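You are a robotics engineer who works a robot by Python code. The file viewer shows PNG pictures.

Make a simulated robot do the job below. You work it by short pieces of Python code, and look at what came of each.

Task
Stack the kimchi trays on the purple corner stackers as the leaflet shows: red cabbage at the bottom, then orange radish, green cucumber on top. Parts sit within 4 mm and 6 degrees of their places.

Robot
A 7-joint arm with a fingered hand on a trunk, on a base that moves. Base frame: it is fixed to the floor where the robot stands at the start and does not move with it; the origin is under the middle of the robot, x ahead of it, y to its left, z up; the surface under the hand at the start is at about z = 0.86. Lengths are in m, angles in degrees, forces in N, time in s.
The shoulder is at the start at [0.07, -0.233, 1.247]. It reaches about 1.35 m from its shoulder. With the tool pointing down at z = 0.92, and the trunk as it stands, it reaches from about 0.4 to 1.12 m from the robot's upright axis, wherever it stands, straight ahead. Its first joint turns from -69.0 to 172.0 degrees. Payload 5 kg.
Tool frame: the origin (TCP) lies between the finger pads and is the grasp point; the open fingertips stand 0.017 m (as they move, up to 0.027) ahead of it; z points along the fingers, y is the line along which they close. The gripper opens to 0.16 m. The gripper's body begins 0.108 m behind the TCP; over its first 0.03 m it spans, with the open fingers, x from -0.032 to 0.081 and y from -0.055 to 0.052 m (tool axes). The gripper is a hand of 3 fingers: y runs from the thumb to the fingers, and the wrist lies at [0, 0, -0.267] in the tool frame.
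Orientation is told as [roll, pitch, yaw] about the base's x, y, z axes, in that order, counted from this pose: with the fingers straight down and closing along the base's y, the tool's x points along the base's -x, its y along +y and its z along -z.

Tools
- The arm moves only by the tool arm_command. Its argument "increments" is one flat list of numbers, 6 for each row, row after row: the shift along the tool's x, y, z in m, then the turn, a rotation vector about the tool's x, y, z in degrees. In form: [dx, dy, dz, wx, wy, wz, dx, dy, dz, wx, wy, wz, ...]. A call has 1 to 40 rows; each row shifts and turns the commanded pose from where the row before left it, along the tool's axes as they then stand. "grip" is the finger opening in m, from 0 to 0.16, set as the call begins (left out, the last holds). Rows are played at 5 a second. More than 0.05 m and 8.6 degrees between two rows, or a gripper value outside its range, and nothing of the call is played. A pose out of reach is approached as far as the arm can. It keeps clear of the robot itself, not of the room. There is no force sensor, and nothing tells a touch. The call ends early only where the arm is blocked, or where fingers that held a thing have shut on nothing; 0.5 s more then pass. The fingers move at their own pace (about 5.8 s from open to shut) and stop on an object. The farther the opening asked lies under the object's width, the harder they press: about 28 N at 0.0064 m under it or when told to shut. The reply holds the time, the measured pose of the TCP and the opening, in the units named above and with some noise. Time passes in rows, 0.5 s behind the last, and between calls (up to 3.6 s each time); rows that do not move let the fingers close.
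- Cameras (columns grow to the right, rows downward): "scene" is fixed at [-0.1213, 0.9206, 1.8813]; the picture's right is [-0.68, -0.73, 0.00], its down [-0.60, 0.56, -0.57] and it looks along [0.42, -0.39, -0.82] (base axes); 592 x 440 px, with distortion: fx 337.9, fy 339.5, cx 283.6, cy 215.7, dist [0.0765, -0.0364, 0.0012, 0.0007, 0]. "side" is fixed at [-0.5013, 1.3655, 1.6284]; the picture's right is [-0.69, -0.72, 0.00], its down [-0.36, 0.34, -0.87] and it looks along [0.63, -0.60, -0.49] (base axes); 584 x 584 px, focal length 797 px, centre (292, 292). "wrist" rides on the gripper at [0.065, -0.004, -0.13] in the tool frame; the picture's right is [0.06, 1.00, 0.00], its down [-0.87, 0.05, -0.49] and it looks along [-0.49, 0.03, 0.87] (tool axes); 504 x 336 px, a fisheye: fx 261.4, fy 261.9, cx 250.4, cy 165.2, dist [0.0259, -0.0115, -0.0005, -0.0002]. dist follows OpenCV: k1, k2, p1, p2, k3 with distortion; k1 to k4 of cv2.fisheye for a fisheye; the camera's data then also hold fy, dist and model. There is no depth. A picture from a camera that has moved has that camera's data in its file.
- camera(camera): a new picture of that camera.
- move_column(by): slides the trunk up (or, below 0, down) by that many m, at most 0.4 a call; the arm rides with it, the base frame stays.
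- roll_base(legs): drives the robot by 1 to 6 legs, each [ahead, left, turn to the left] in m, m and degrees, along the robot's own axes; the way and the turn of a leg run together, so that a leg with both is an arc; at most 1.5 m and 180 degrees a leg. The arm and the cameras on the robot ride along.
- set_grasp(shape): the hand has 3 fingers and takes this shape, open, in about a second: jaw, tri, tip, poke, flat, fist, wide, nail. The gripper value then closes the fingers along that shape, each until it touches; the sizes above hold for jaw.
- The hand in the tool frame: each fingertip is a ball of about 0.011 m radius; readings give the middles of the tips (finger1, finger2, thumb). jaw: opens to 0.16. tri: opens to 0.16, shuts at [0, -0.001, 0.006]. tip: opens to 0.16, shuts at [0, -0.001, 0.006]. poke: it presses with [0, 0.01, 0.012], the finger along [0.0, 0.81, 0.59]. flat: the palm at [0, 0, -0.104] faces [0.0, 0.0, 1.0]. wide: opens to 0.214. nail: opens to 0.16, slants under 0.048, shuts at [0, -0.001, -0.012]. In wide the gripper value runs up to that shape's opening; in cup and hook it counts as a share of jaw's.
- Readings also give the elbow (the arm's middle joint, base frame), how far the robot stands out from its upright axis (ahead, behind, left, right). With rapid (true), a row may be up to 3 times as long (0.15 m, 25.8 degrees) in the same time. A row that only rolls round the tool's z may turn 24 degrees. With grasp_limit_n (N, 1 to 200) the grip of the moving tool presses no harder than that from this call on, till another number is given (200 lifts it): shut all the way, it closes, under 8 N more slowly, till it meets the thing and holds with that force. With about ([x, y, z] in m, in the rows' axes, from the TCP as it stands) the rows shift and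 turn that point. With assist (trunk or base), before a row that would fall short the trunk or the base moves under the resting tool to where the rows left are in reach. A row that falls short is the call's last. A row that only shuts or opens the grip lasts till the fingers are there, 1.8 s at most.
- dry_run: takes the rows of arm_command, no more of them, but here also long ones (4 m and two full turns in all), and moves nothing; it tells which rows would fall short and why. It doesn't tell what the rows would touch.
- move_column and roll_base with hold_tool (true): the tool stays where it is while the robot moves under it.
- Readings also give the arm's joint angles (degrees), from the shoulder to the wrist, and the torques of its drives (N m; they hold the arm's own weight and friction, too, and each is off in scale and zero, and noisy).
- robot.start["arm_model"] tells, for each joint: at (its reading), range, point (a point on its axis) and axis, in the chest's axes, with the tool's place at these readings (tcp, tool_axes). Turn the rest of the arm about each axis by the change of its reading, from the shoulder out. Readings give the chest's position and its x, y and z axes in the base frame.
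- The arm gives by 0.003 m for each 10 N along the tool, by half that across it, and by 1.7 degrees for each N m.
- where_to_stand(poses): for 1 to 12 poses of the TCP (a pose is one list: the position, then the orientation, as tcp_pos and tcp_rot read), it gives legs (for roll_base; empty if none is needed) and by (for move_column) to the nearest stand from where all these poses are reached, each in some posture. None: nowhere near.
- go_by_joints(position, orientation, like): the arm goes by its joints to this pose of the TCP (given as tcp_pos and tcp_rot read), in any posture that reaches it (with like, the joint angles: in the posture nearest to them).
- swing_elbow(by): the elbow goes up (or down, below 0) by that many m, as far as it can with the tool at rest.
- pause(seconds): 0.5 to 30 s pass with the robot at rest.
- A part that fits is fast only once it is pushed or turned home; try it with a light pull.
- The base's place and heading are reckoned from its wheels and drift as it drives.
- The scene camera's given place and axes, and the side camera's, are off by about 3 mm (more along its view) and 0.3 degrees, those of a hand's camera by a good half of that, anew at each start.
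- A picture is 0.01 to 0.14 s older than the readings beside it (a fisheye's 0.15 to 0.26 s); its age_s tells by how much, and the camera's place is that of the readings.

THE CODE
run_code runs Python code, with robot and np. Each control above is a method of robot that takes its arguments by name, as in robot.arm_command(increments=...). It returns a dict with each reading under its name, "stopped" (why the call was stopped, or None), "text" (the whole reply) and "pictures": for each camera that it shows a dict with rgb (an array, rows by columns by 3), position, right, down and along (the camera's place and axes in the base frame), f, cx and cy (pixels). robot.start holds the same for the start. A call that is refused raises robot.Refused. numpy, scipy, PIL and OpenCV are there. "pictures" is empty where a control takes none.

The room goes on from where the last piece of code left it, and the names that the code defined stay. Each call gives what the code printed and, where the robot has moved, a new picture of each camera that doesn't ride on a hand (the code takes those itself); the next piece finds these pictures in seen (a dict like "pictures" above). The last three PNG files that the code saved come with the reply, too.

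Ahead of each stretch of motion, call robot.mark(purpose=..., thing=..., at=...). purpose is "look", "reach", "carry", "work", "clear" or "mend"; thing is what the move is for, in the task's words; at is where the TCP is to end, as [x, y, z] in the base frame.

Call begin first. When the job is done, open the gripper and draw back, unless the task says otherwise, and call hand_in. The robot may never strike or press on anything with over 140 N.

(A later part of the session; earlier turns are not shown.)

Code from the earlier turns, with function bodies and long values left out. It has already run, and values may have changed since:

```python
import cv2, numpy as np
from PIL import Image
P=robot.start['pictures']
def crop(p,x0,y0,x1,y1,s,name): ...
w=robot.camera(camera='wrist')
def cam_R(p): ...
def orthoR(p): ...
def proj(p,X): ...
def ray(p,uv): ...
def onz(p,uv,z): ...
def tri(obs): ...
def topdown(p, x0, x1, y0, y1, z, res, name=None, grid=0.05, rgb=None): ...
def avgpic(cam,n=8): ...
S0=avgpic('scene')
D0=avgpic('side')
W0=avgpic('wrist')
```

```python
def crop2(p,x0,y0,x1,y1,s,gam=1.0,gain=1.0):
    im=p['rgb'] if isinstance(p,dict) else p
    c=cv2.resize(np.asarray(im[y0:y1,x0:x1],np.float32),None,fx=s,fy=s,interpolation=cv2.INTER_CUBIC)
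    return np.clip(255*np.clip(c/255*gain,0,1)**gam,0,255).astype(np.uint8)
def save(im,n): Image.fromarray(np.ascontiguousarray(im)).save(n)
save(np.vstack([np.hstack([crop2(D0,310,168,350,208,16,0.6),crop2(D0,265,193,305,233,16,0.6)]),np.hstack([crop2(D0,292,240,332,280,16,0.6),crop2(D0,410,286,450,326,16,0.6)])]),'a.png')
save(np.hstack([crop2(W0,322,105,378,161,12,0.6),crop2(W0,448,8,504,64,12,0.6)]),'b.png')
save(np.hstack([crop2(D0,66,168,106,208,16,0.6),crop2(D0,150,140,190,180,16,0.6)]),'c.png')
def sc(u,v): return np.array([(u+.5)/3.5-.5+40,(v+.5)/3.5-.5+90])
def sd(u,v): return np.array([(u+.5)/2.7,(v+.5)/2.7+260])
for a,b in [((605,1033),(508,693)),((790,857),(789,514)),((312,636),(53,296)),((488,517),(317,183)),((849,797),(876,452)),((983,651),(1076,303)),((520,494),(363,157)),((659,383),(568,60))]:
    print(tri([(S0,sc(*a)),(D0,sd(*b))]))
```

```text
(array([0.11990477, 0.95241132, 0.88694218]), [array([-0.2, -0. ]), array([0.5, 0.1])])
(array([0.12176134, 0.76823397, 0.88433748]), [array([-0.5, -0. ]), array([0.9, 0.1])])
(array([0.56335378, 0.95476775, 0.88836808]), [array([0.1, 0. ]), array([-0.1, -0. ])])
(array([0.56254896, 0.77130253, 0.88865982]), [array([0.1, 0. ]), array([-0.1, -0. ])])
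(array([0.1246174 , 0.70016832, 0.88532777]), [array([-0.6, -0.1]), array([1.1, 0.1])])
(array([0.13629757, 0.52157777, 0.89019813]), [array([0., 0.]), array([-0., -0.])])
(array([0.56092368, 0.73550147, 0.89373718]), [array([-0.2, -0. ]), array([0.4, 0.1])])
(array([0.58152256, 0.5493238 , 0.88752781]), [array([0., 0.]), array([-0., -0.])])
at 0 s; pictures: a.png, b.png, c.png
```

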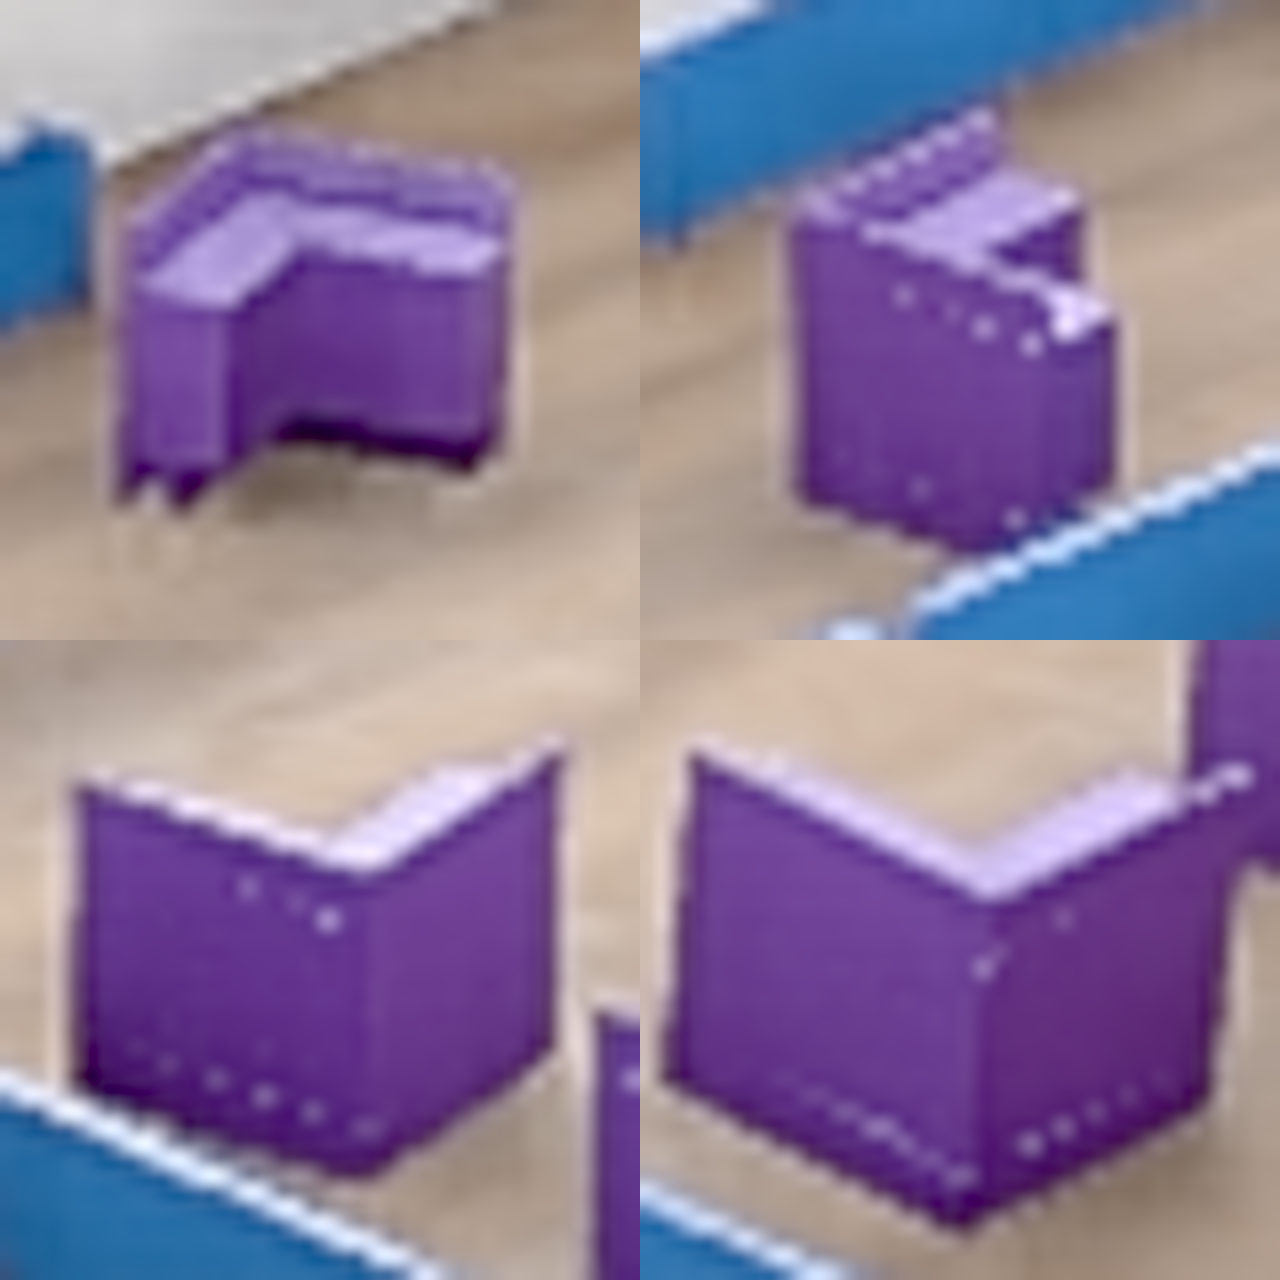

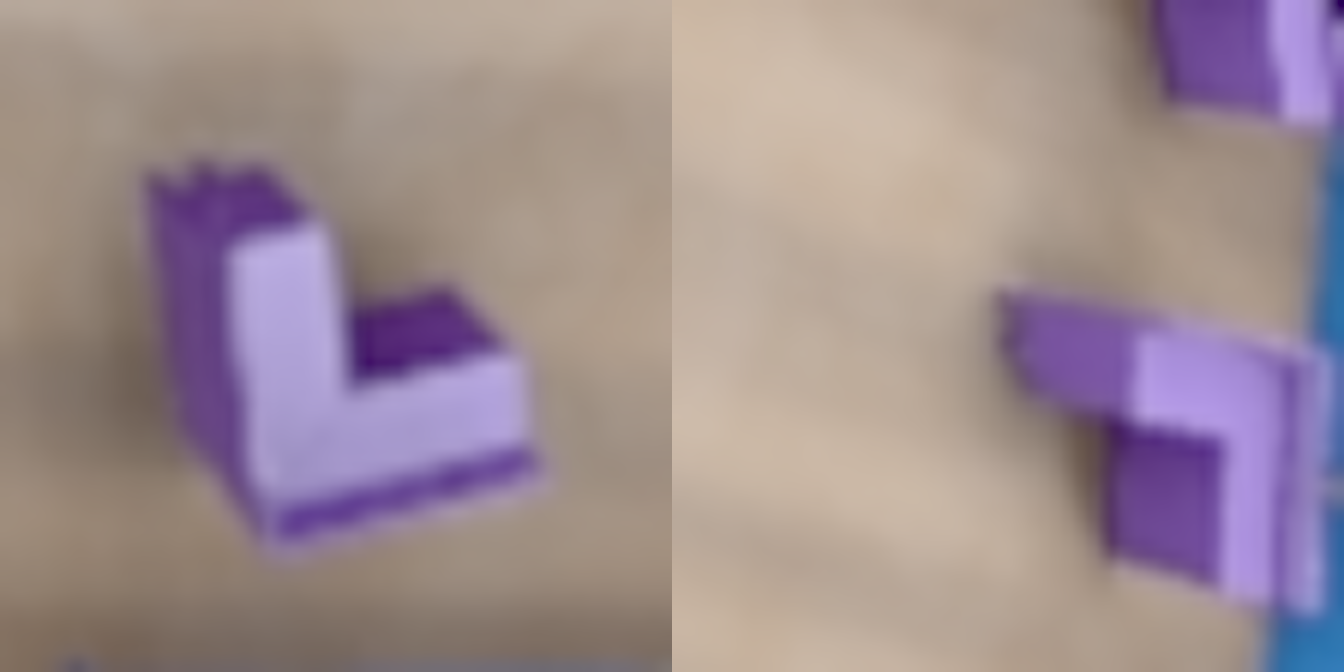

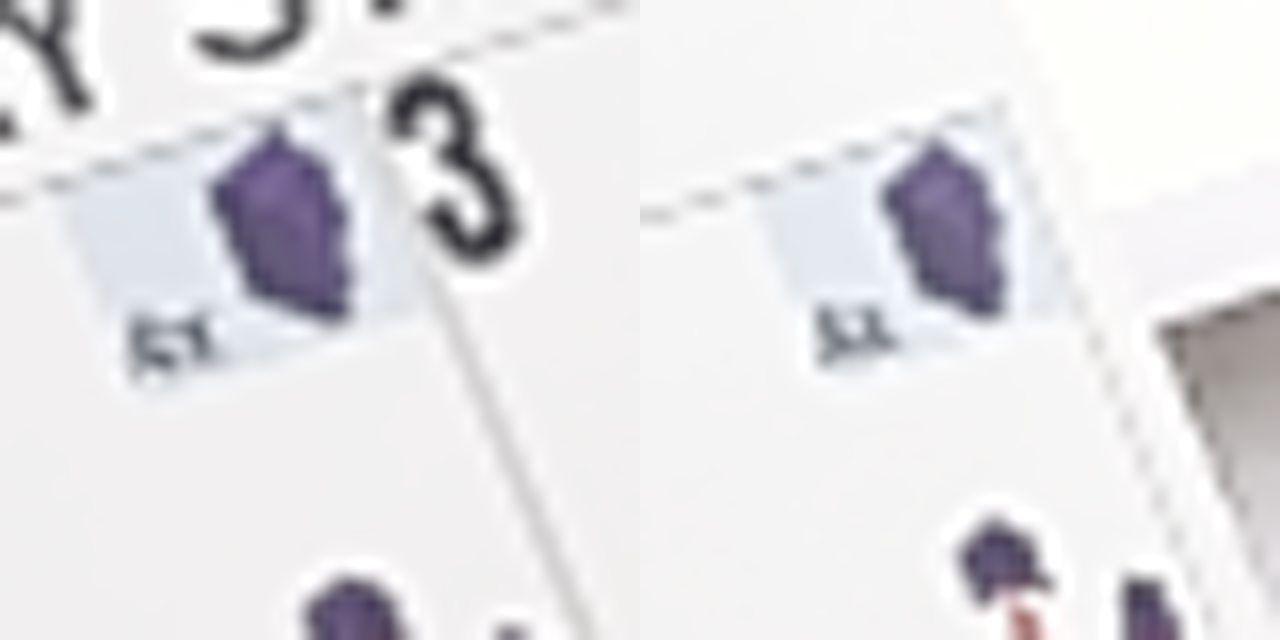

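```python
np.set_printoptions(precision=4,suppress=True,linewidth=160)
f=lambda X,Y:np.array([410+(X-640)/16,286+(Y-640)/16])
for z in(0.86,0.865):
    b=onz(D0,[f(965,1235),f(660,1080),f(1212,1100)],z); print(b,np.linalg.norm(b[1]-b[0]),np.linalg.norm(b[2]-b[0]))
    for h in(0.04,0.045,0.05): print(h,proj(D0,b[0]+[0,0,h]),f(990,900))
# stacker A ledge inner corner etc.
g=lambda X,Y:np.array([310+(X)/16,168+(Y)/16]); wv=lambda X,Y:np.array([322+X/12-.5,105+Y/12-.5])
for a,b in [((300,255),(350,390)),((230,305),(520,350)),((480,272),(325,220)),((235,130),(270,552)),((125,220),(550,480)),((515,180),(228,243))]:
    print(tri([(D0,g(*a)),(W0,wv(*b))]))
# green / yellow tray corners
s4=lambda X,Y:np.array([190+X/4,150+Y/4]); w3=lambda X,Y:np.array([X/3-.5,Y/3-.5]); s5=lambda X,Y:np.array([200+X/5-.5,60+Y/5-.5])
for a,b,c in [((679,126),(903,366),(558,243)),((840,48),(582,388),(678,146)),((544,293),(1294,231),(455,436)),((745,198),(1022,202),(596,327))]:
    print(tri([(D0,s4(*a)),(W0,w3(*b)),(S0,s5(*c))]))
```

```text
[[0.2222 0.3248 0.86  ]
 [0.2681 0.3231 0.86  ]
 [0.2209 0.2801 0.86  ]] 0.04591302117585784 0.044720310946981486
0.04 [[432.2056 304.3436]] [431.875 302.25 ]
0.045 [[432.4459 301.9517]] [431.875 302.25 ]
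0.05 [[432.687  299.5517]] [431.875 302.25 ]
[[0.2175 0.3316 0.865 ]
 [0.2631 0.3299 0.865 ]
 [0.2162 0.2872 0.865 ]] 0.04561426388033552 0.044429314649825295
0.04 [[432.2182 304.2184]] [431.875 302.25 ]
0.045 [[432.4601 301.8105]] [431.875 302.25 ]
0.05 [[432.7028 299.3942]] [431.875 302.25 ]
(array([0.7616, 0.0351, 0.896 ]), [array([0.1, 0.1]), array([0.1, 0.2])])
(array([0.7521, 0.0602, 0.8976]), [array([0.1, 0.1]), array([0.1, 0.2])])
(array([0.7347, 0.024 , 0.8982]), [array([-0., -0.]), array([-0., -0.])])
(array([0.7849, 0.0245, 0.9063]), [array([0.5, 0.3]), array([0.3, 0.8])])
(array([0.7687, 0.0657, 0.9077]), [array([0.3, 0.2]), array([0.2, 0.5])])
(array([0.7393, 0.0084, 0.9062]), [array([0.9, 0.5]), array([0.7, 1.4])])
(array([ 0.7446, -0.0569,  0.8813]), [array([-0.7,  0.4]), array([-0. , -0.8]), array([ 0.2, -0.4])])
(array([ 0.7676, -0.2422,  0.8806]), [array([-0.8,  0. ]), array([-0.8, -1.8]), array([-0.2, -0.3])])
(array([0.6284, 0.1839, 0.8807]), [array([-0.7,  0.4]), array([ 0. , -0.5]), array([ 0.2, -0.3])])
(array([ 0.6429, -0.0022,  0.8792]), [array([-1.1,  0.5]), array([-0.2, -1.1]), array([ 0.3, -0.4])])
at 0 s; pictures: none, as the robot has not moved
```

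```python
s5a=lambda X,Y:np.array([X/5,125+Y/5])
print('leaflet TR',tri([(D0,s5a(848,33)),(S0,sc(557,80))]))
print('leaflet BR',tri([(D0,s4(146,478)),(S0,sc(691,335))]), onz(S0,sc(691,335),0.862))
print('leaflet BL',tri([(D0,sd(127,255)),(S0,sc(365,580))]), onz(S0,sc(365,580),0.862))
print('trunk corner',tri([(D0,s4(1310,450)),(S0,s5(950,705))]))
print('wall foot wrist',onz(W0,[w3(600,534),w3(900,533),w3(1450,518)],0.861))
print('wall foot scene',onz(S0,[s5(130,425),s5(400,235),s5(650,62)],0.861))
print('leaf2 BL',onz(W0,[w3(537,235),w3(572,522)],0.861))
save(crop2(D0,60,0,520,260,3.3,2.5),'a.png')
save(crop2(S0,100,0,440,200,4.5,1.0),'b.png')
save(crop2(S0,330,0,592,380,3,1.0),'c.png')
```

```text
leaflet TR (array([0.7737, 0.4841, 1.1274]), [array([-0.1, -0. ]), array([0., 0.])])
leaflet BR (array([0.6196, 0.4783, 0.8751]), [array([0.1, 0. ]), array([-0.1, -0. ])]) [[0.6291 0.4724 0.862 ]]
leaflet BL (array([0.5928, 0.8918, 0.8738]), [array([0.3, 0.1]), array([-0.1, -0. ])]) [[0.6008 0.8912 0.862 ]]
trunk corner (array([0.1504, 0.1748, 0.9583]), [array([-0.3,  0. ]), array([0.1, 0. ])])
wall foot wrist [[ 0.883  -0.237   0.861 ]
 [ 0.8698 -0.0365  0.861 ]
 [ 0.8316  0.485   0.861 ]]
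wall foot scene [[ 0.8411  0.367   0.861 ]
 [ 0.8702  0.0264  0.861 ]
 [ 0.8964 -0.3457  0.861 ]]
leaf2 BL [[ 0.685  -0.2699  0.861 ]
 [ 0.8748 -0.2558  0.861 ]]
at 0 s; pictures: a.png, b.png, c.png
```

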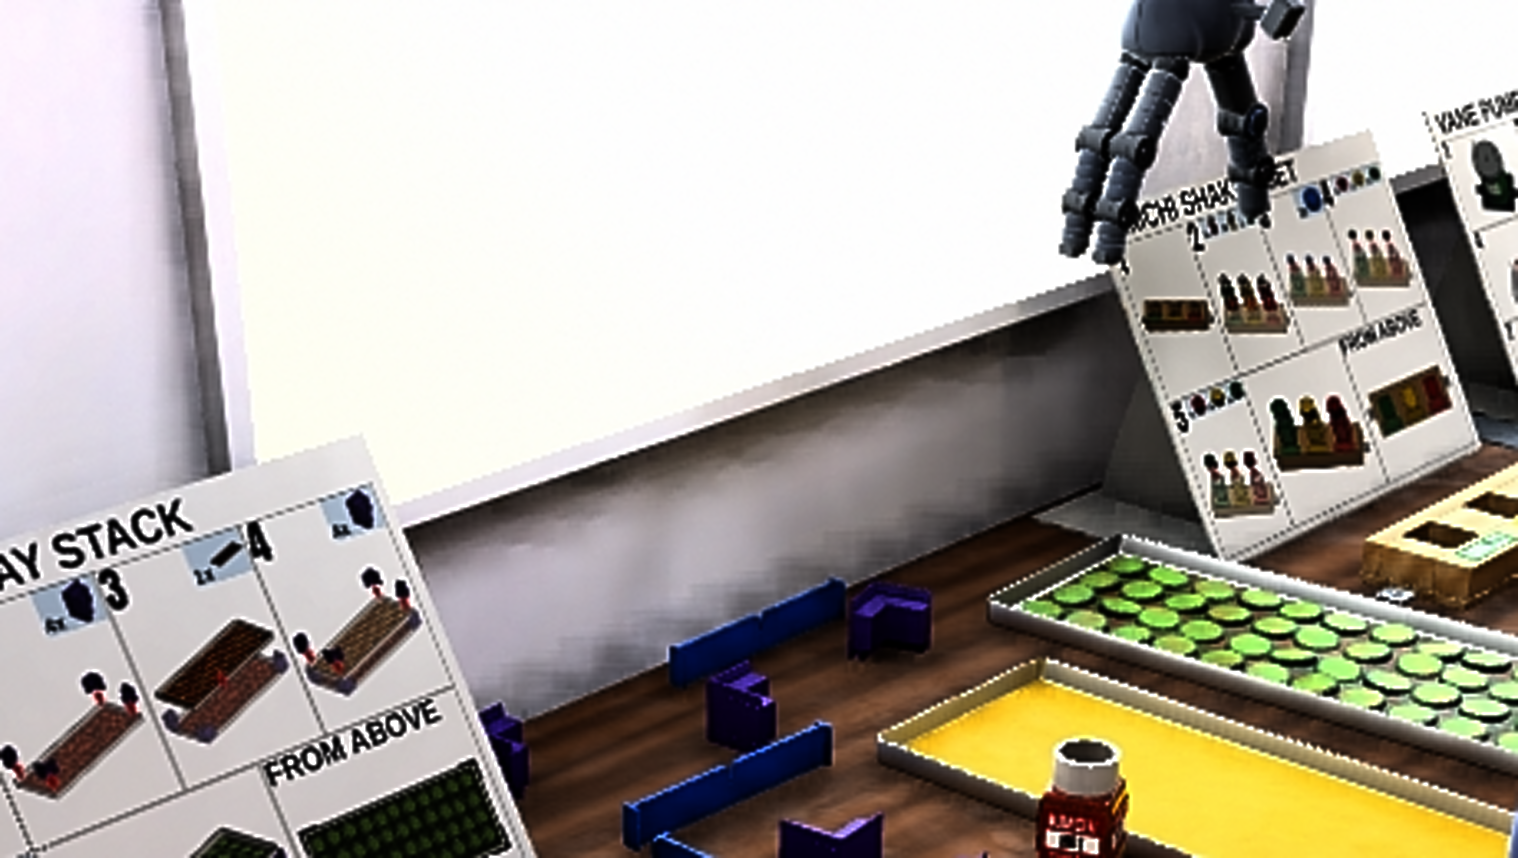

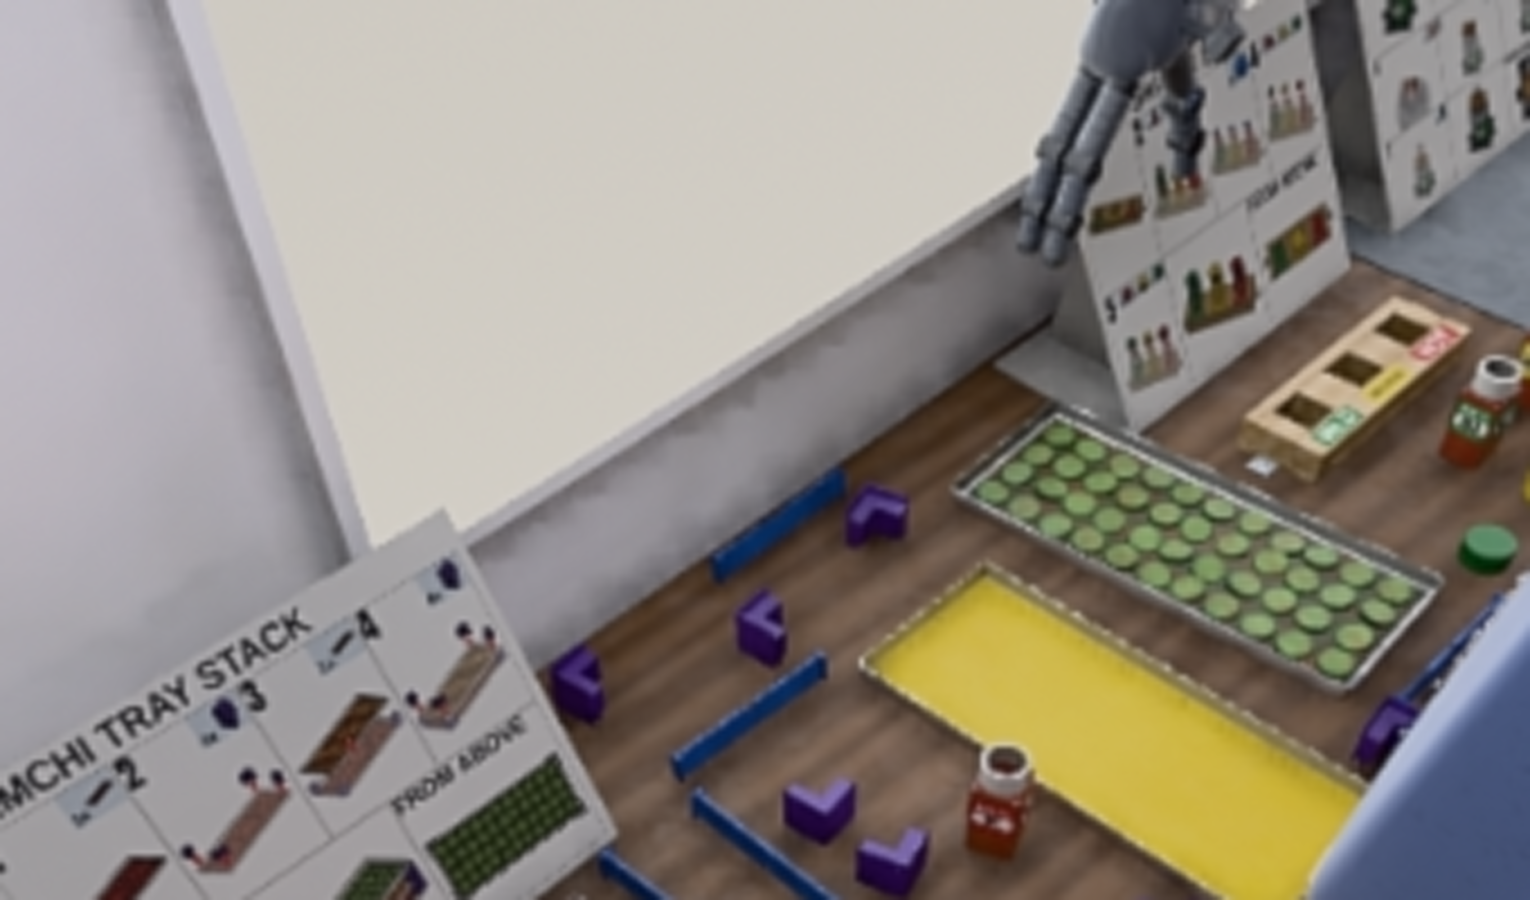

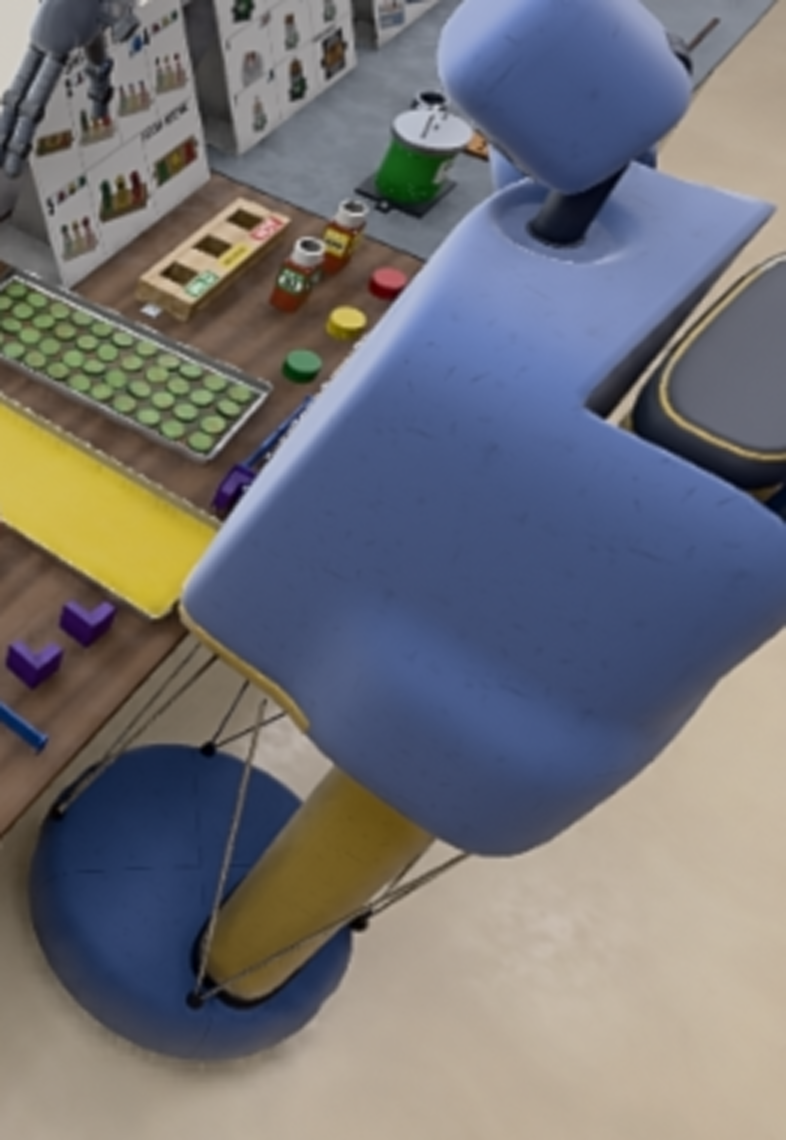

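```python
def plane(p,a,b):
    d=ray(p,[a,b]); n=np.cross(d[0],d[1]); n/=np.linalg.norm(n); return n,n@p['position']
s33=lambda X,Y:np.array([60+X/3.3,Y/3.3]); s45=lambda X,Y:np.array([100+X/4.5-.5,Y/4.5-.5])
for nm,pw,ps in [('bottom',(w3(500,712),w3(1000,712)),(s33(405,533),s33(1110,310))),('top',(w3(500,736),w3(1000,738)),(s33(393,500),s33(1105,272))),('foot',(w3(600,534),w3(1450,518)),(s33(530,716),s33(1030,510)))]:
    n1,c1=plane(W0,*pw); n2,c2=plane(D0,*ps)
    for y in(-0.15,0.0,0.4):
        print(nm,np.linalg.solve([n1,n2,[0,1,0]],[c1,c2,y]))
for nm,pw,ps in [('vin',(s45(203,0),s45(372,545)),(s33(218,0),s33(256,465))),('vout',(s45(168,0),s45(355,555)),(s33(183,0),s33(232,470)))]:
    n1,c1=plane(S0,*pw); n2,c2=plane(D0,*ps)
    for z in(1.1,1.3): print(nm,np.linalg.solve([n1,n2,[0,0,1]],[c1,c2,z]))

from scipy.spatial.transform import Rotation as Rot
from scipy.optimize import least_squares
from scipy.ndimage import map_coordinates, gaussian_filter
def Rz(a): return Rot.from_euler('z',a,degrees=True).as_matrix()
# stacker local frame: origin outer corner bottom, legs along +x,+y ; outward diagonal angle = yaw+225
SP=dict(L=0.045,T=0.017,H=0.045,hl=0.037,hs=0.007,lip=0.003,so=0.003,s1=0.008,s2=0.011)
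def st_boxes(sp):
    L,T,H,hl,hs=sp['L'],sp['T'],sp['H'],sp['hl'],sp['hs']
    B=[([0,0,hs],[L,T,hl]),([0,0,hl],[L,sp['lip']*0.5,H]),([0,0,0],[L,sp['so'],hs]),([sp['s1'],sp['s1'],0],[L,sp['s2'],hs])]
    B=[(np.array(a,float),np.array(b,float)) for a,b in B]
    return B+[(a[[1,0,2]],b[[1,0,2]]) for a,b in B]
def st_edges(sp):
    L,T,H,hl,hs=sp['L'],sp['T'],sp['H'],sp['hl'],sp['hs']
    E=[([0,0,0],[L,0,0]),([0,0,H],[L,0,H]),([L,0,0],[L,0,H]),([T,T,hl],[L,T,hl]),([L,sp['lip'],hl],[L,T,hl]),([L,T,hs],[L,T,hl]),([T,T,hs],[L,T,hs]),([sp['lip'],sp['lip'],hl],[L,sp['lip'],hl])]
    E=[(np.array(a,float),np.array(b,float)) for a,b in E]
    E=E+[(a[[1,0,2]],b[[1,0,2]]) for a,b in E]
    E+=[(np.array([0,0,0.]),np.array([0,0,H])),(np.array([T,T,hs]),np.array([T,T,hl]))]
    return E
def raybox(o,d,B):
    best=np.full(len(d),np.inf); face=np.full(len(d),-1)
    with np.errstate(divide='ignore',invalid='ignore'):
        inv=1/d
        for i,(a,b) in enumerate(B):
            t1=(a-o)*inv; t2=(b-o)*inv; lo=np.minimum(t1,t2); hi=np.maximum(t1,t2)
            tn=lo.max(1); tf=hi.min(1); ok=(tn<tf)&(tn>0)&(tn<best)
            best[ok]=tn[ok]; face[ok]=lo.argmax(1)[ok]+3*i
    return best,face
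def st_pts(p,t,R,sp,n=12):
    o=R.T@(p['position']-t); out=[]
    for i,(a,b) in enumerate(st_edges(sp)):
        s=(np.arange(n)+.5)/n; X=a+(b-a)*s[:,None]; d=X-o; l=np.linalg.norm(d,axis=1)
        tt,_=raybox(o,d/l[:,None],st_boxes(sp)); v=tt>l-0.0004
        out+=[(i,x,(b-a)/np.linalg.norm(b-a)) for x in X[v]]
    return out
def off(p): return 0.5 if p.get('model') is None else 0.0   # projection coords minus array index
def overlay(p,pts,box=None,s=10,gam=0.6,m=12,col=(0,255,0),gain=1.0):
    uv=proj(p,pts)-off(p); Hh,Ww=p['rgb'].shape[:2]
    if box is None:
        c=(uv.min(0)+uv.max(0))/2; r=int(m); box=(int(c[0])-r,int(c[1])-r,int(c[0])+r,int(c[1])+r)
    x0,y0,x1,y1=box; pad=300
    big=cv2.copyMakeBorder(np.asarray(p['rgb'],np.float32),pad,pad,pad,pad,cv2.BORDER_CONSTANT)
    im=np.ascontiguousarray(crop2(big,x0+pad,y0+pad,x1+pad,y1+pad,s,gam,gain))
    for u,v in uv:
        if abs(u)<5000 and abs(v)<5000: cv2.circle(im,(int(round(((u-x0+.5)*s-.5)*4)),int(round(((v-y0+.5)*s-.5)*4))),4,col,-1,cv2.LINE_AA,2)
    return im
def purple(rgb):
    r,g,b=[np.asarray(rgb[...,i],np.float32) for i in range(3)]
    return np.minimum(b-g,2*(r-g))/(0.5*(r+b)+20)
init=dict(A=(0.785,0.0235,-25),B=(0.742,0.245,60),C=(0.797,0.413,55),D=(0.515,0.355,155),E=(0.425,0.352,162),F=(0.222,0.326,133),G=(0.218,0.235,133),H=(0.245,-0.08,-45))
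ims=[]
for k,(x,y,a) in init.items():
    t=np.array([x,y,0.861]); R=Rz(a-225); row=[]
    for p,m,s in((S0,15,12),(D0,30,6)):
        X=np.array([R@q[1]+t for q in st_pts(p,t,R,SP)]); row.append(overlay(p,X,m=m,s=s))
    ims.append(np.hstack(row))
save(np.vstack([np.hstack(ims[i:i+2]) for i in range(0,8,2)]),'a.png')
```

```text
bottom [ 0.8988 -0.15    1.0093]
bottom [0.8852 0.     1.0135]
bottom [0.8489 0.4    1.0246]
top [ 0.8706 -0.15    1.0536]
top [0.8622 0.     1.0536]
top [0.8397 0.4    1.0535]
foot [ 0.8726 -0.15    0.8677]
foot [0.8614 0.     0.8684]
foot [0.8317 0.4    0.8704]
vin [0.8187 0.5314 1.1   ]
vin [0.8041 0.5368 1.3   ]
vout [0.8237 0.5452 1.1   ]
vout [0.8177 0.549  1.3   ]
at 0 s; pictures: a.png
```

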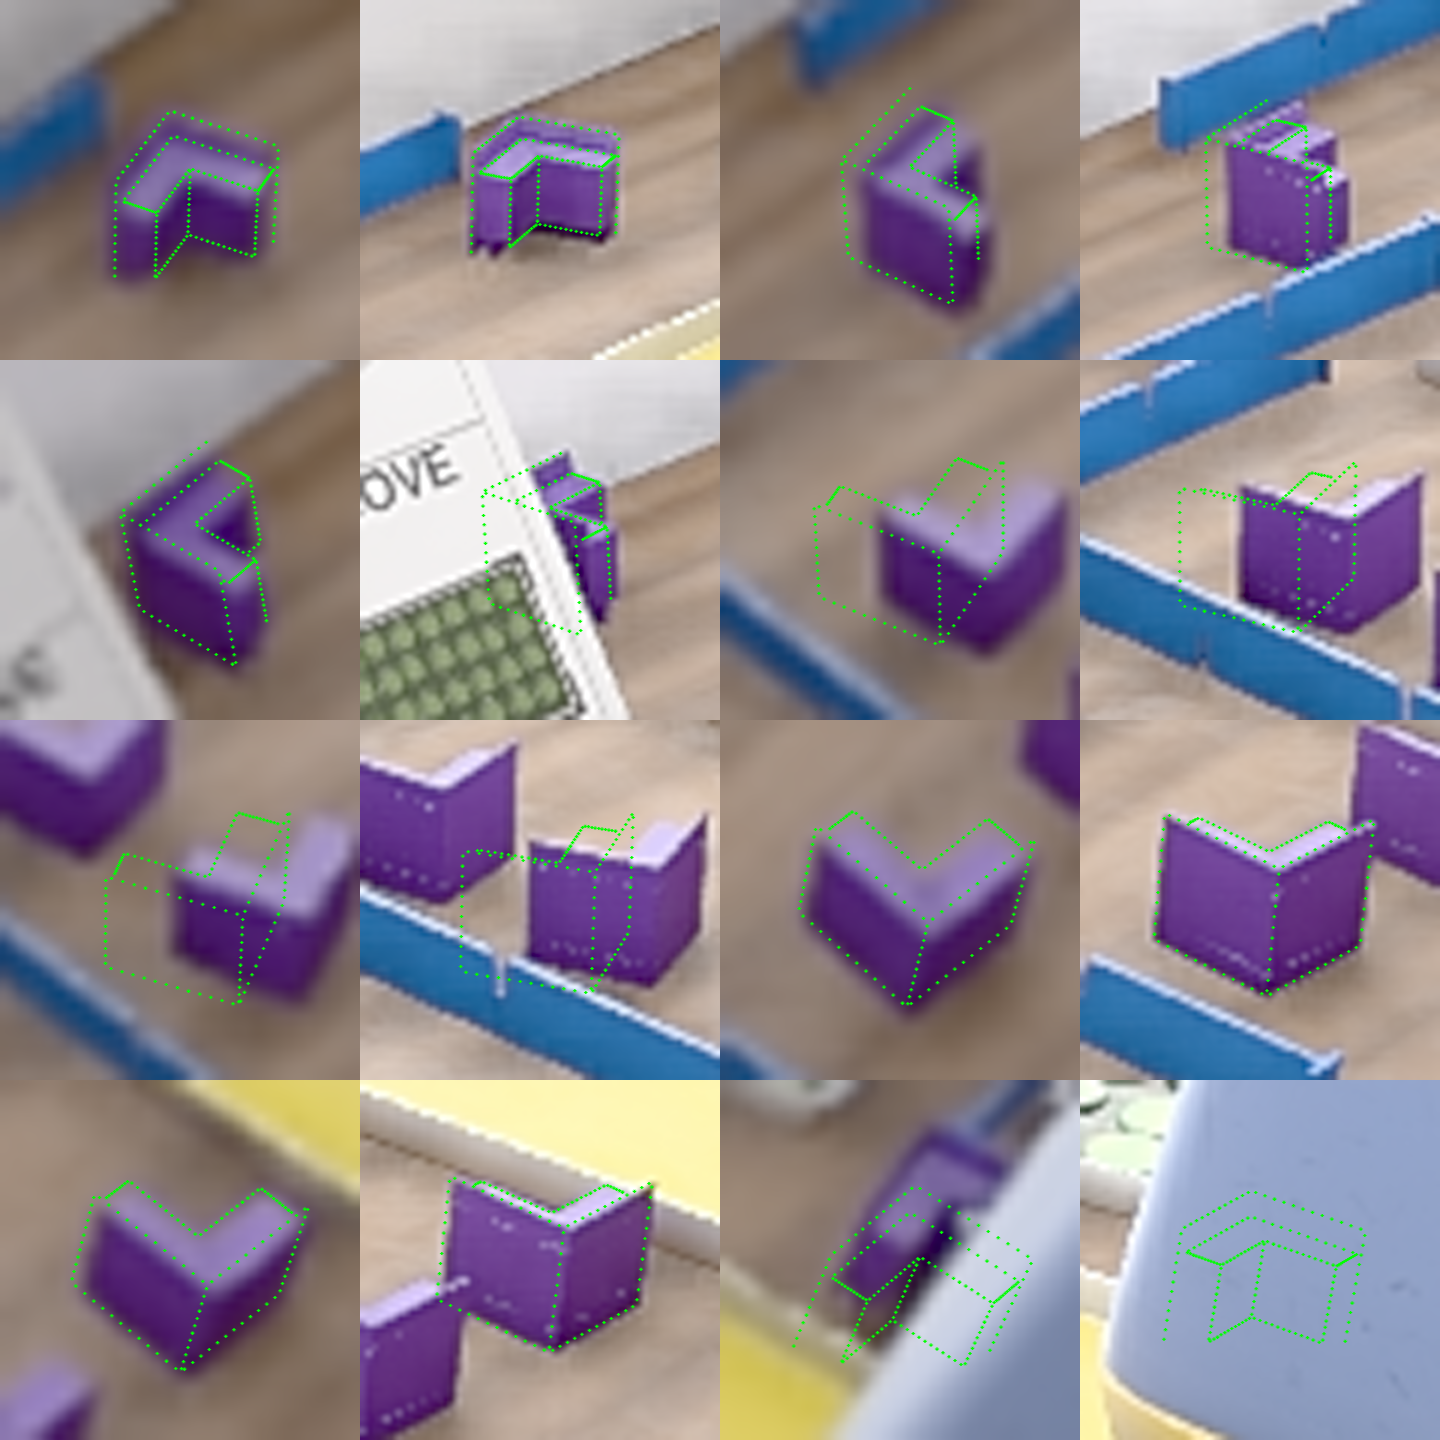

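```python
def sample(img,uv):
    return np.stack([map_coordinates(img[...,c],[uv[...,1],uv[...,0]],order=1,mode='nearest') for c in range(img.shape[2])],-1)
def feat(p):
    if 'ft' not in p:
        im=np.asarray(p['rgb'],np.float32)
        p['ft']=cv2.resize(im,None,fx=3,fy=3,interpolation=cv2.INTER_CUBIC)
    return p['ft']
def samp(p,uv): return sample(feat(p),(uv-off(p))*3+1)
def find_edges(p,X,Dv,rng,mask=None,thr=4):
    uv=proj(p,X); tg=proj(p,X+Dv*1e-4)-uv; ln=np.linalg.norm(tg,axis=1); tg/=ln[:,None]; n=np.c_[-tg[:,1],tg[:,0]]
    s=np.arange(-rng,rng+.01,0.125)
    pts=uv[:,None]+n[:,None]*s[None,:,None]
    g=sum(samp(p,pts+n[:,None]*.6+tg[:,None]*k)-samp(p,pts-n[:,None]*.6+tg[:,None]*k) for k in(-.7,0,.7))/3
    gm=np.linalg.norm(g,axis=2); sc_=gm*np.exp(-0.5*(s/(rng*0.9))**2)
    pk=np.zeros_like(gm,bool); pk[:,1:-1]=(gm[:,1:-1]>=gm[:,:-2])&(gm[:,1:-1]>=gm[:,2:])
    sc_=np.where(pk,sc_,0); i=sc_.argmax(1); ar=np.arange(len(X)); ok=(sc_[ar,i]>thr)
    q=uv+n*s[i][:,None]; Hh,Ww=p['rgb'].shape[:2]
    ok&=(q[:,0]>2)&(q[:,0]<Ww-3)&(q[:,1]>2)&(q[:,1]<Hh-3)
    if mask is not None: ok&=mask(p,q,n)
    return q,n,ok,gm[ar,i]
def pmask(p,q,n):
    return np.maximum(purple(samp(p,q+n*1.5)),purple(samp(p,q-n*1.5)))>0.15
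def fit_st(ps,t,a,sp=None,rngs=(3,2,1.5,1.2),free='xya',R0=None,mask=pmask,n=14,spfree=()):
    sp=dict(sp or SP); t=np.array(t,float); R=Rz(a-225) if R0 is None else R0
    idx=['xyzrpa'.index(c) for c in free]
    for rng in rngs:
        obs=[]
        for p in ps:
            pts=st_pts(p,t,R,sp,n); Xl=np.array([q[1] for q in pts]); Dl=np.array([q[2] for q in pts]); ei=np.array([q[0] for q in pts])
            E=st_edges(sp); fr=np.array([np.linalg.norm(x-E[e][0])/np.linalg.norm(E[e][1]-E[e][0]) for x,e in zip(Xl,ei)])
            q,nn,ok,g=find_edges(p,Xl@R.T+t,Dl@R.T,rng,mask); obs.append((p,ei[ok],fr[ok],q[ok],nn[ok],np.sqrt(np.minimum(g[ok],30)/30)))
        def un(v):
            d=np.zeros(6); d[idx]=v[:len(idx)]; s2=dict(sp)
            for k,dv in zip(spfree,v[len(idx):]): s2[k]+=dv*1e-3
            return t+d[:3]*1e-3,Rot.from_rotvec(d[3:],degrees=True).as_matrix()@R,s2
        def res(v):
            t2,R2,s2=un(v); E=np.array(st_edges(s2))
            return np.concatenate([w*((proj(p,(E[e,0]+(E[e,1]-E[e,0])*fr[:,None])@R2.T+t2)-q)*nn).sum(1) for p,e,fr,q,nn,w in obs if len(e)]+[v*0.02])
        r=least_squares(res,np.zeros(len(idx)+len(spfree)),loss='soft_l1',f_scale=0.4); t,R,sp=un(r.x)
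    a=(np.degrees(np.arctan2(R[1,0],R[0,0]))+225+180)%360-180
    return dict(t=t,R=R,a=a,sp=sp,rms=np.sqrt(np.mean(r.fun**2)),n=len(r.fun))
def st_X(p,f,n=12): return np.array([f['R']@q[1]+f['t'] for q in st_pts(p,f['t'],f['R'],f['sp'],n)])
init.update(B=(0.737,0.24,55),D=(0.503,0.345,150),E=(0.413,0.338,160),H=(0.252,-0.098,-35))
ST={}; ims=[]
for k,(x,y,a) in init.items():
    row=[]
    for nm,p,m,s in(('scene',S0,15,8),('side',D0,30,4),('wrist',W0,30,4)):
        try:
            if (nm=='wrist' and k in'FGH') or (nm=='side' and k=='H'): raise Exception
            f_=fit_st([p],[x,y,0.861],a); print(k,nm,f_['t'],round(f_['a'],1),round(f_['rms'],2),f_['n']); ST[k,nm]=f_
            row.append(overlay(p,st_X(p,f_,8),m=m,s=s))
        except Exception as e: row.append(np.zeros((240,240,3),np.uint8))
    ims.append(np.hstack(row))
save(np.vstack([np.hstack(ims[i:i+2]) for i in range(0,8,2)]),'a.png')
```

```text
A scene [0.784  0.0287 0.861 ] -23.5 0.33 190
A side [0.7838 0.0242 0.861 ] -25.8 0.39 208
A wrist [0.7836 0.0232 0.861 ] -25.2 0.34 175
B scene [0.7334 0.2438 0.861 ] 53.9 0.27 164
B side [0.7353 0.24   0.861 ] 53.5 0.39 151
B wrist [0.7344 0.2373 0.861 ] 51.7 0.33 182
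C scene [0.7912 0.4172 0.861 ] 57.0 0.29 159
C side [0.7932 0.4125 0.861 ] 56.9 0.34 112
C wrist [0.7906 0.4085 0.861 ] 56.4 0.34 200
D scene [0.4979 0.3476 0.861 ] 148.2 0.19 140
D side [0.4999 0.3466 0.861 ] 146.2 0.41 118
D wrist [0.5019 0.3422 0.861 ] 145.6 0.35 149
E scene [0.4104 0.3376 0.861 ] 158.1 0.31 148
E side [0.4124 0.3352 0.861 ] 157.4 0.33 135
E wrist [0.4152 0.331  0.861 ] 157.5 0.27 88
F scene [0.2183 0.3281 0.861 ] 133.7 0.27 152
F side [0.2211 0.3273 0.861 ] 132.4 0.24 139
G scene [0.2134 0.235  0.861 ] 135.9 0.29 151
G side [0.2161 0.2345 0.861 ] 134.1 0.22 129
H scene [ 0.2523 -0.1054  0.861 ] -25.8 0.44 98
at 0 s; pictures: a.png
```

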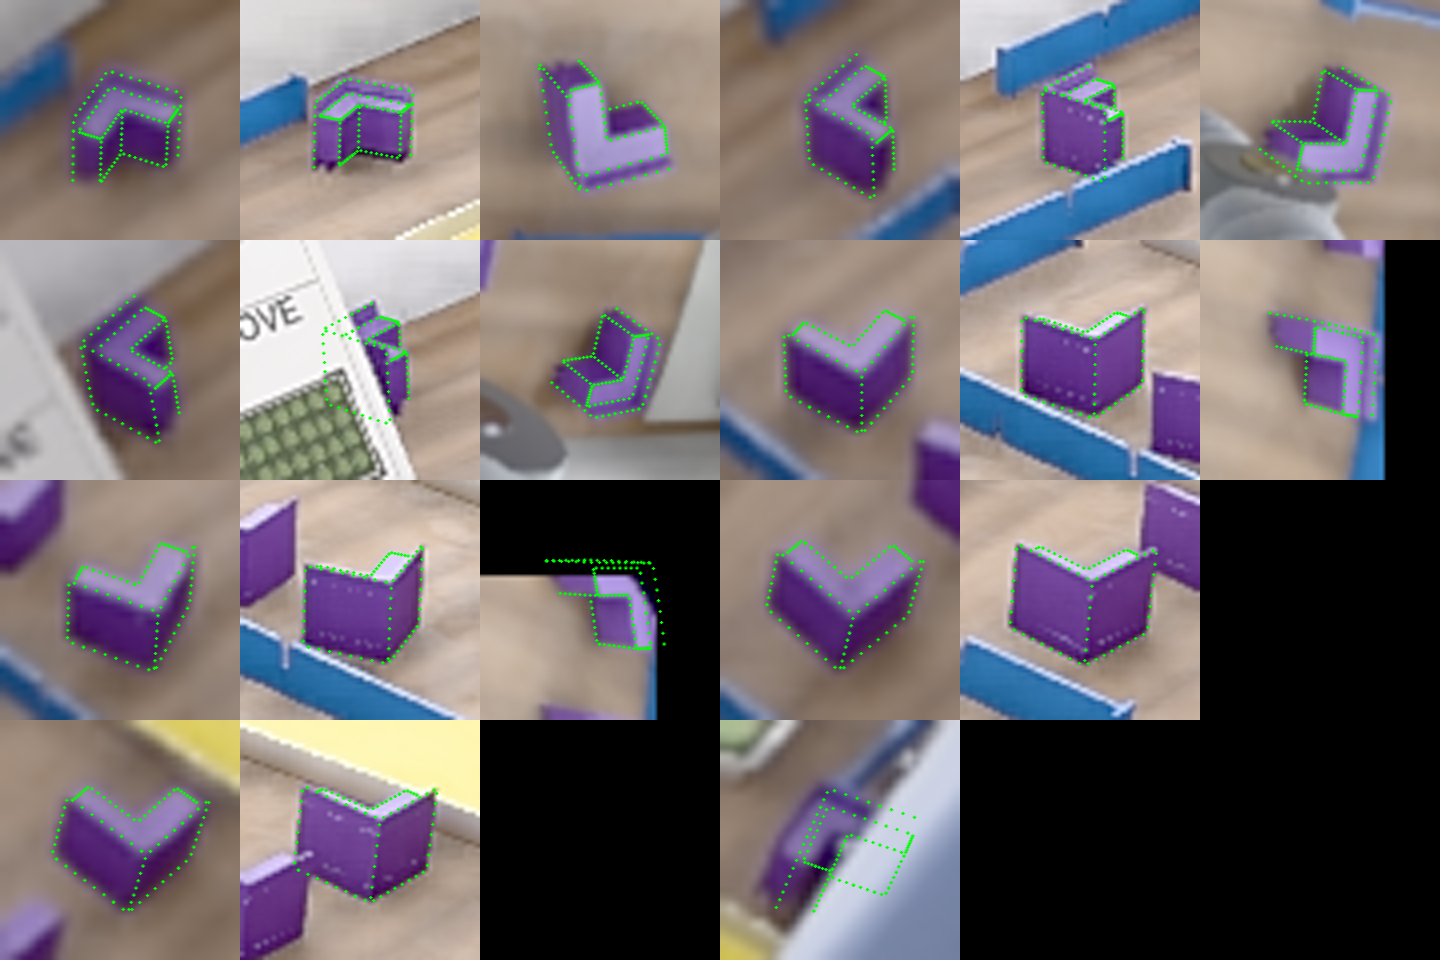

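```python
AM=robot.start['arm_model']; q0=np.array(AM['at']); QR=np.array(AM['range']); AP=np.array(AM['point']); AX=np.array(AM['axis']); AX/=np.linalg.norm(AX,axis=1)[:,None]
R_DOWN=np.diag([-1.,1,-1])
def rpy2R(r): return Rot.from_euler('xyz',r,degrees=True).as_matrix()@R_DOWN
def R2rpy(R): return Rot.from_matrix(R@R_DOWN.T).as_euler('xyz',degrees=True)
U_,_,V_=np.linalg.svd(np.array(AM['tool_axes']).T); RT0=U_@V_
def rod(a,t):
    K=np.array([[0,-a[2],a[1]],[a[2],0,-a[0]],[-a[1],a[0],0]]); return np.eye(3)+np.sin(t)*K+(1-np.cos(t))*K@K
def fk(q):
    R=np.eye(3); t=np.zeros(3); pts=[]; axs=[]
    for i in range(7):
        pts.append(R@AP[i]+t); axs.append(R@AX[i])
        Ri=rod(AX[i],np.radians(q[i]-q0[i])); t=t+R@(AP[i]-Ri@AP[i]); R=R@Ri
    return R@np.array(AM['tcp'])+t,R@RT0,np.array(pts),np.array(axs)
def ik(p,R,q,it=60,null=0.3):
    q=np.array(q,float); mid=QR.mean(1); half=(QR[:,1]-QR[:,0])/2
    for k in range(it):
        t,Rt,pts,axs=fk(q); e=np.r_[p-t,0.3*Rot.from_matrix(R@Rt.T).as_rotvec()]
        J=np.vstack([np.cross(axs,t-pts).T,0.3*axs.T]); Ji=J.T@np.linalg.inv(J@J.T+1e-4*np.eye(6))
        u=(q-mid)/half; dq=Ji@e
        if k<it-8: dq=dq+(np.eye(7)-Ji@J)@(-null*u**7)
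        dq=np.degrees(dq); dq*=min(1,15/np.abs(dq).max()); q=np.clip(q+dq,QR[:,0],QR[:,1])
    return q,np.linalg.norm(e)
def tochest(b,p,R):
    Rb=Rz(b[2]); return Rb.T@(np.array(p)-[b[0]+0.005,b[1]-0.005,1.247+b[3]]),Rb.T@R
POSES=dict(A=(0.771,0.03,.89,-115),B=(0.727,0.228,.89,-37),C=(0.783,0.398,.89,-33),D=(0.512,0.336,.89,56),E=(0.427,0.328,.89,67),F=(0.231,0.316,.89,43),G=(0.226,0.224,.89,44),H=(0.24,-0.09,.89,-125),
 FL=(0.565,0.72,.9,-41.5),NL=(0.135,0.69,.9,48.5),NR=(0.15,0.53,.9,138.5),FR=(0.58,0.555,.9,-131.5),O=(0.345,0.86,.87,0),Gr=(0.53,-0.175,.87,7),Rc=(0.355,0.625,.95,3.5))
def evalb(b,verbose=False):
    out={}
    for k,(x,y,z,a) in POSES.items():
        w=[]
        for dz in(0,0.1):
            p,R=tochest(b,[x,y,z+dz],rpy2R([0,0,a])); qs=q0.copy(); qs[6]=np.clip(75-(a-b[2])+20,-170,170)
            q,e=ik(p,R,qs,40); m=np.minimum(q-QR[:,0],QR[:,1]-q); w.append(m.min() if e<1e-3 else -e*1000)
            if verbose and dz==0: print(k,np.round(q),round(e,4),'elbow',fk(q)[2][3]+[b[0],b[1],1.247+b[3]])
        out[k]=round(min(w))
    return out
import time; t0=time.time()
print(evalb((-0.25,0.45,0,0),True),time.time()-t0)
pl=lambda ks:[[*POSES[k][:3],0,0,POSES[k][3]] for k in ks]
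print(robot.where_to_stand(poses=pl(['A','B','C','E','G','H','FL','NL','NR','FR','O','Gr']))['text'])
```

```text
A [  98.   24. -121.   41.  -77.   26.  133.] 0.0 elbow [0.3368 0.0191 1.3085]
B [ 103.   21. -120.   63.  -72.   22.   79.] 0.0 elbow [0.3419 0.0515 1.35  ]
C [  99.    0. -125.   39.  -74.   33.   73.] 0.0 elbow [0.3731 0.2498 1.3145]
D [ 108.   28. -117.  102.  -68.   12.   17.] 0.0 elbow [ 0.307  -0.0105  1.3935]
E [ 109.   32. -117.  115.  -68.    8.   14.] 0.0 elbow [ 0.2874 -0.0447  1.3998]
F [ 111.   35. -116.  141.  -68.    1.   59.] 0.0 elbow [ 0.2674 -0.0719  1.4102]
G [ 112.   48. -118.  143.  -71.    0.   47.] 0.0 elbow [ 0.1915 -0.1733  1.3876]
H [ 109.   86. -110.  127.  -84.    1.  166.] 0.0358 elbow [-0.1088 -0.3362  1.2637]
FL [ 104.  -11. -115.   65.  -70.   24.  119.] 0.0 elbow [0.3462 0.3633 1.3685]
NL [ 112.  -11. -105.  122.  -62.    9.   84.] 0.0 elbow [0.3218 0.3618 1.4489]
NR [ 113.    5. -109.  137.  -62.    4.   -9.] 0.0 elbow [0.3369 0.2094 1.4588]
FR [ 91.   8. -91.  76. -84.   0. 172.] 0.153 elbow [0.3763 0.1833 1.263 ]
O [ 104.  -21. -108.   80.  -69.   17.  102.] 0.0 elbow [0.3139 0.4556 1.3619]
Gr [ 107.   60. -120.   82.  -76.   10.   14.] 0.0 elbow [ 0.1143 -0.2499  1.3214]
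Rc [ 115.    3. -111.  108.  -63.   18.  102.] 0.0 elbow [0.3301 0.2315 1.475 ]
{'A': 4, 'B': 10, 'C': 9, 'D': 15, 'E': 15, 'F': 2, 'G': -4, 'H': -109, 'FL': 11, 'NL': 12, 'NR': 6, 'FR': -162, 'O': 2, 'Gr': 4, 'Rc': 21} 0.2969822883605957
legs: [[-0.075, 0.375, 0.0], [0.0, 0.0, 15.0]]
by: 0.3
at 0 s; pictures: scene, side
```

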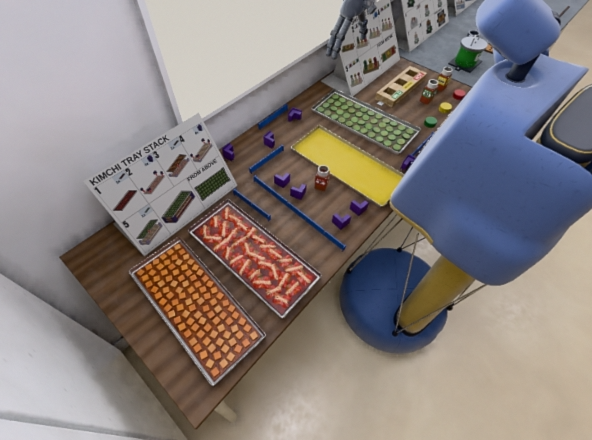

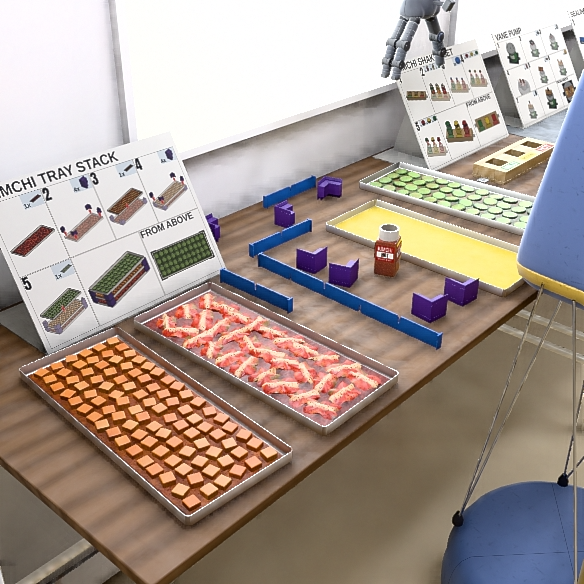

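```python
QR_true=QR.copy()
def evalb(b,verbose=False):
    global QR
    QR=QR_true.copy(); QR[6]=[-900,900]; out={}
    for k,(x,y,z,a) in POSES.items():
        w=[]
        for dz in(0,0.13):
            p,R=tochest(b,[x,y,z+dz],rpy2R([0,0,a])); qs=q0.copy(); qs[6]=75-(a-b[2])+20
            q,e=ik(p,R,qs,30); m=np.minimum(q-QR[:,0],QR[:,1]-q); m[3]=min(m[3],(q[3]-15)*0.7); w.append(m.min() if e<1e-3 else -e*1000)
            if verbose and dz==0: print(k,np.round(q),round(e,4),'elbow',Rz(b[2])@fk(q)[2][3]+[b[0],b[1],1.247+b[3]])
        out[k]=round(min(w))
    QR=QR_true.copy(); return out
res=[]; t0=time.time()
for bx in(-0.12,-0.2,-0.26):
  for by in(0.45,0.55,0.65):
    for h in(-10,4):
      for dz in(0,0.15,0.27):
        o=evalb((bx,by,h,dz)); v=sorted(o.values()); res.append((v[0],np.mean(v[:4]),(bx,by,h,dz),min(o,key=o.get)))
res.sort(reverse=True); print(time.time()-t0)
for r in res[:12]: print(r)
print(evalb(res[0][2],True))
```

```text
10.250608444213867
(2, np.float64(4.25), (-0.26, 0.45, 4, 0.27), 'C')
(1, np.float64(3.0), (-0.2, 0.55, -10, 0.27), 'O')
(0, np.float64(3.5), (-0.2, 0.45, 4, 0.27), 'G')
(-4, np.float64(3.25), (-0.26, 0.55, 4, 0.27), 'A')
(-8, np.float64(1.5), (-0.2, 0.55, 4, 0.27), 'NR')
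(-8, np.float64(-1.5), (-0.2, 0.55, -10, 0.15), 'NR')
(-19, np.float64(-7.25), (-0.26, 0.55, 4, 0.15), 'H')
(-19, np.float64(-11.5), (-0.12, 0.55, -10, 0.27), 'NR')
(-32, np.float64(-5.5), (-0.26, 0.45, 4, 0.15), 'H')
(-61, np.float64(-23.25), (-0.2, 0.55, -10, 0), 'H')
(-69, np.float64(-15.0), (-0.2, 0.65, 4, 0.27), 'NR')
(-71, np.float64(-33.25), (-0.2, 0.45, 4, 0.15), 'G')
A [  77.   19. -124.   19.  -63.   31.  130.] 0.0 elbow [0.3542 0.1085 1.3835]
B [  80.   22. -110.   48.  -66.    9.   70.] 0.0 elbow [0.3557 0.0852 1.4152]
C [  79.   -4. -139.   18.  -57.   40.   77.] 0.0 elbow [0.3573 0.3273 1.3821]
D [  81.   31. -110.   90.  -65.   -7.    7.] 0.0 elbow [ 0.3284 -0.0004  1.4312]
E [  80.   35. -111.  102.  -66.  -13.    3.] 0.0 elbow [ 0.3095 -0.0375  1.4275]
F [  76.   40. -114.  125.  -68.  -27.   43.] 0.0 elbow [ 0.2804 -0.0763  1.4008]
G [  73.   52. -111.  127.  -67.  -28.   31.] 0.0 elbow [ 0.2015 -0.1715  1.4022]
H [  68.   83. -104.  115.  -58.  -16.  156.] 0.0 elbow [-0.0447 -0.3183  1.4725]
FL [  80.   -9. -111.   51.  -68.    5.  108.] 0.0 elbow [0.3499 0.386  1.4127]
NL [  81.   -7. -116.  109.  -68.  -17.   71.] 0.0 elbow [0.3555 0.3693 1.417 ]
NR [  81.    9. -120.  123.  -68.  -24.  -23.] 0.0 elbow [0.3739 0.2094 1.4164]
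FR [  82.    8. -111.   68.  -66.    1.  197.] 0.0 elbow [0.3767 0.2236 1.4313]
O [  75.  -18. -109.   64.  -71.   -6.   87.] 0.0 elbow [0.309  0.4654 1.3729]
Gr [  75.   60. -105.   70.  -61.    2.    8.] 0.0 elbow [ 0.1522 -0.2202  1.4316]
Rc [  88.    6. -114.   99.  -66.   -5.   93.] 0.0 elbow [0.3824 0.2441 1.4868]
{'A': 3, 'B': 15, 'C': 2, 'D': 16, 'E': 16, 'F': 9, 'G': 7, 'H': 11, 'FL': 14, 'NL': 14, 'NR': 12, 'FR': 17, 'O': 5, 'Gr': 14, 'Rc': 18}
at 0 s; pictures: none, as the robot has not moved
```

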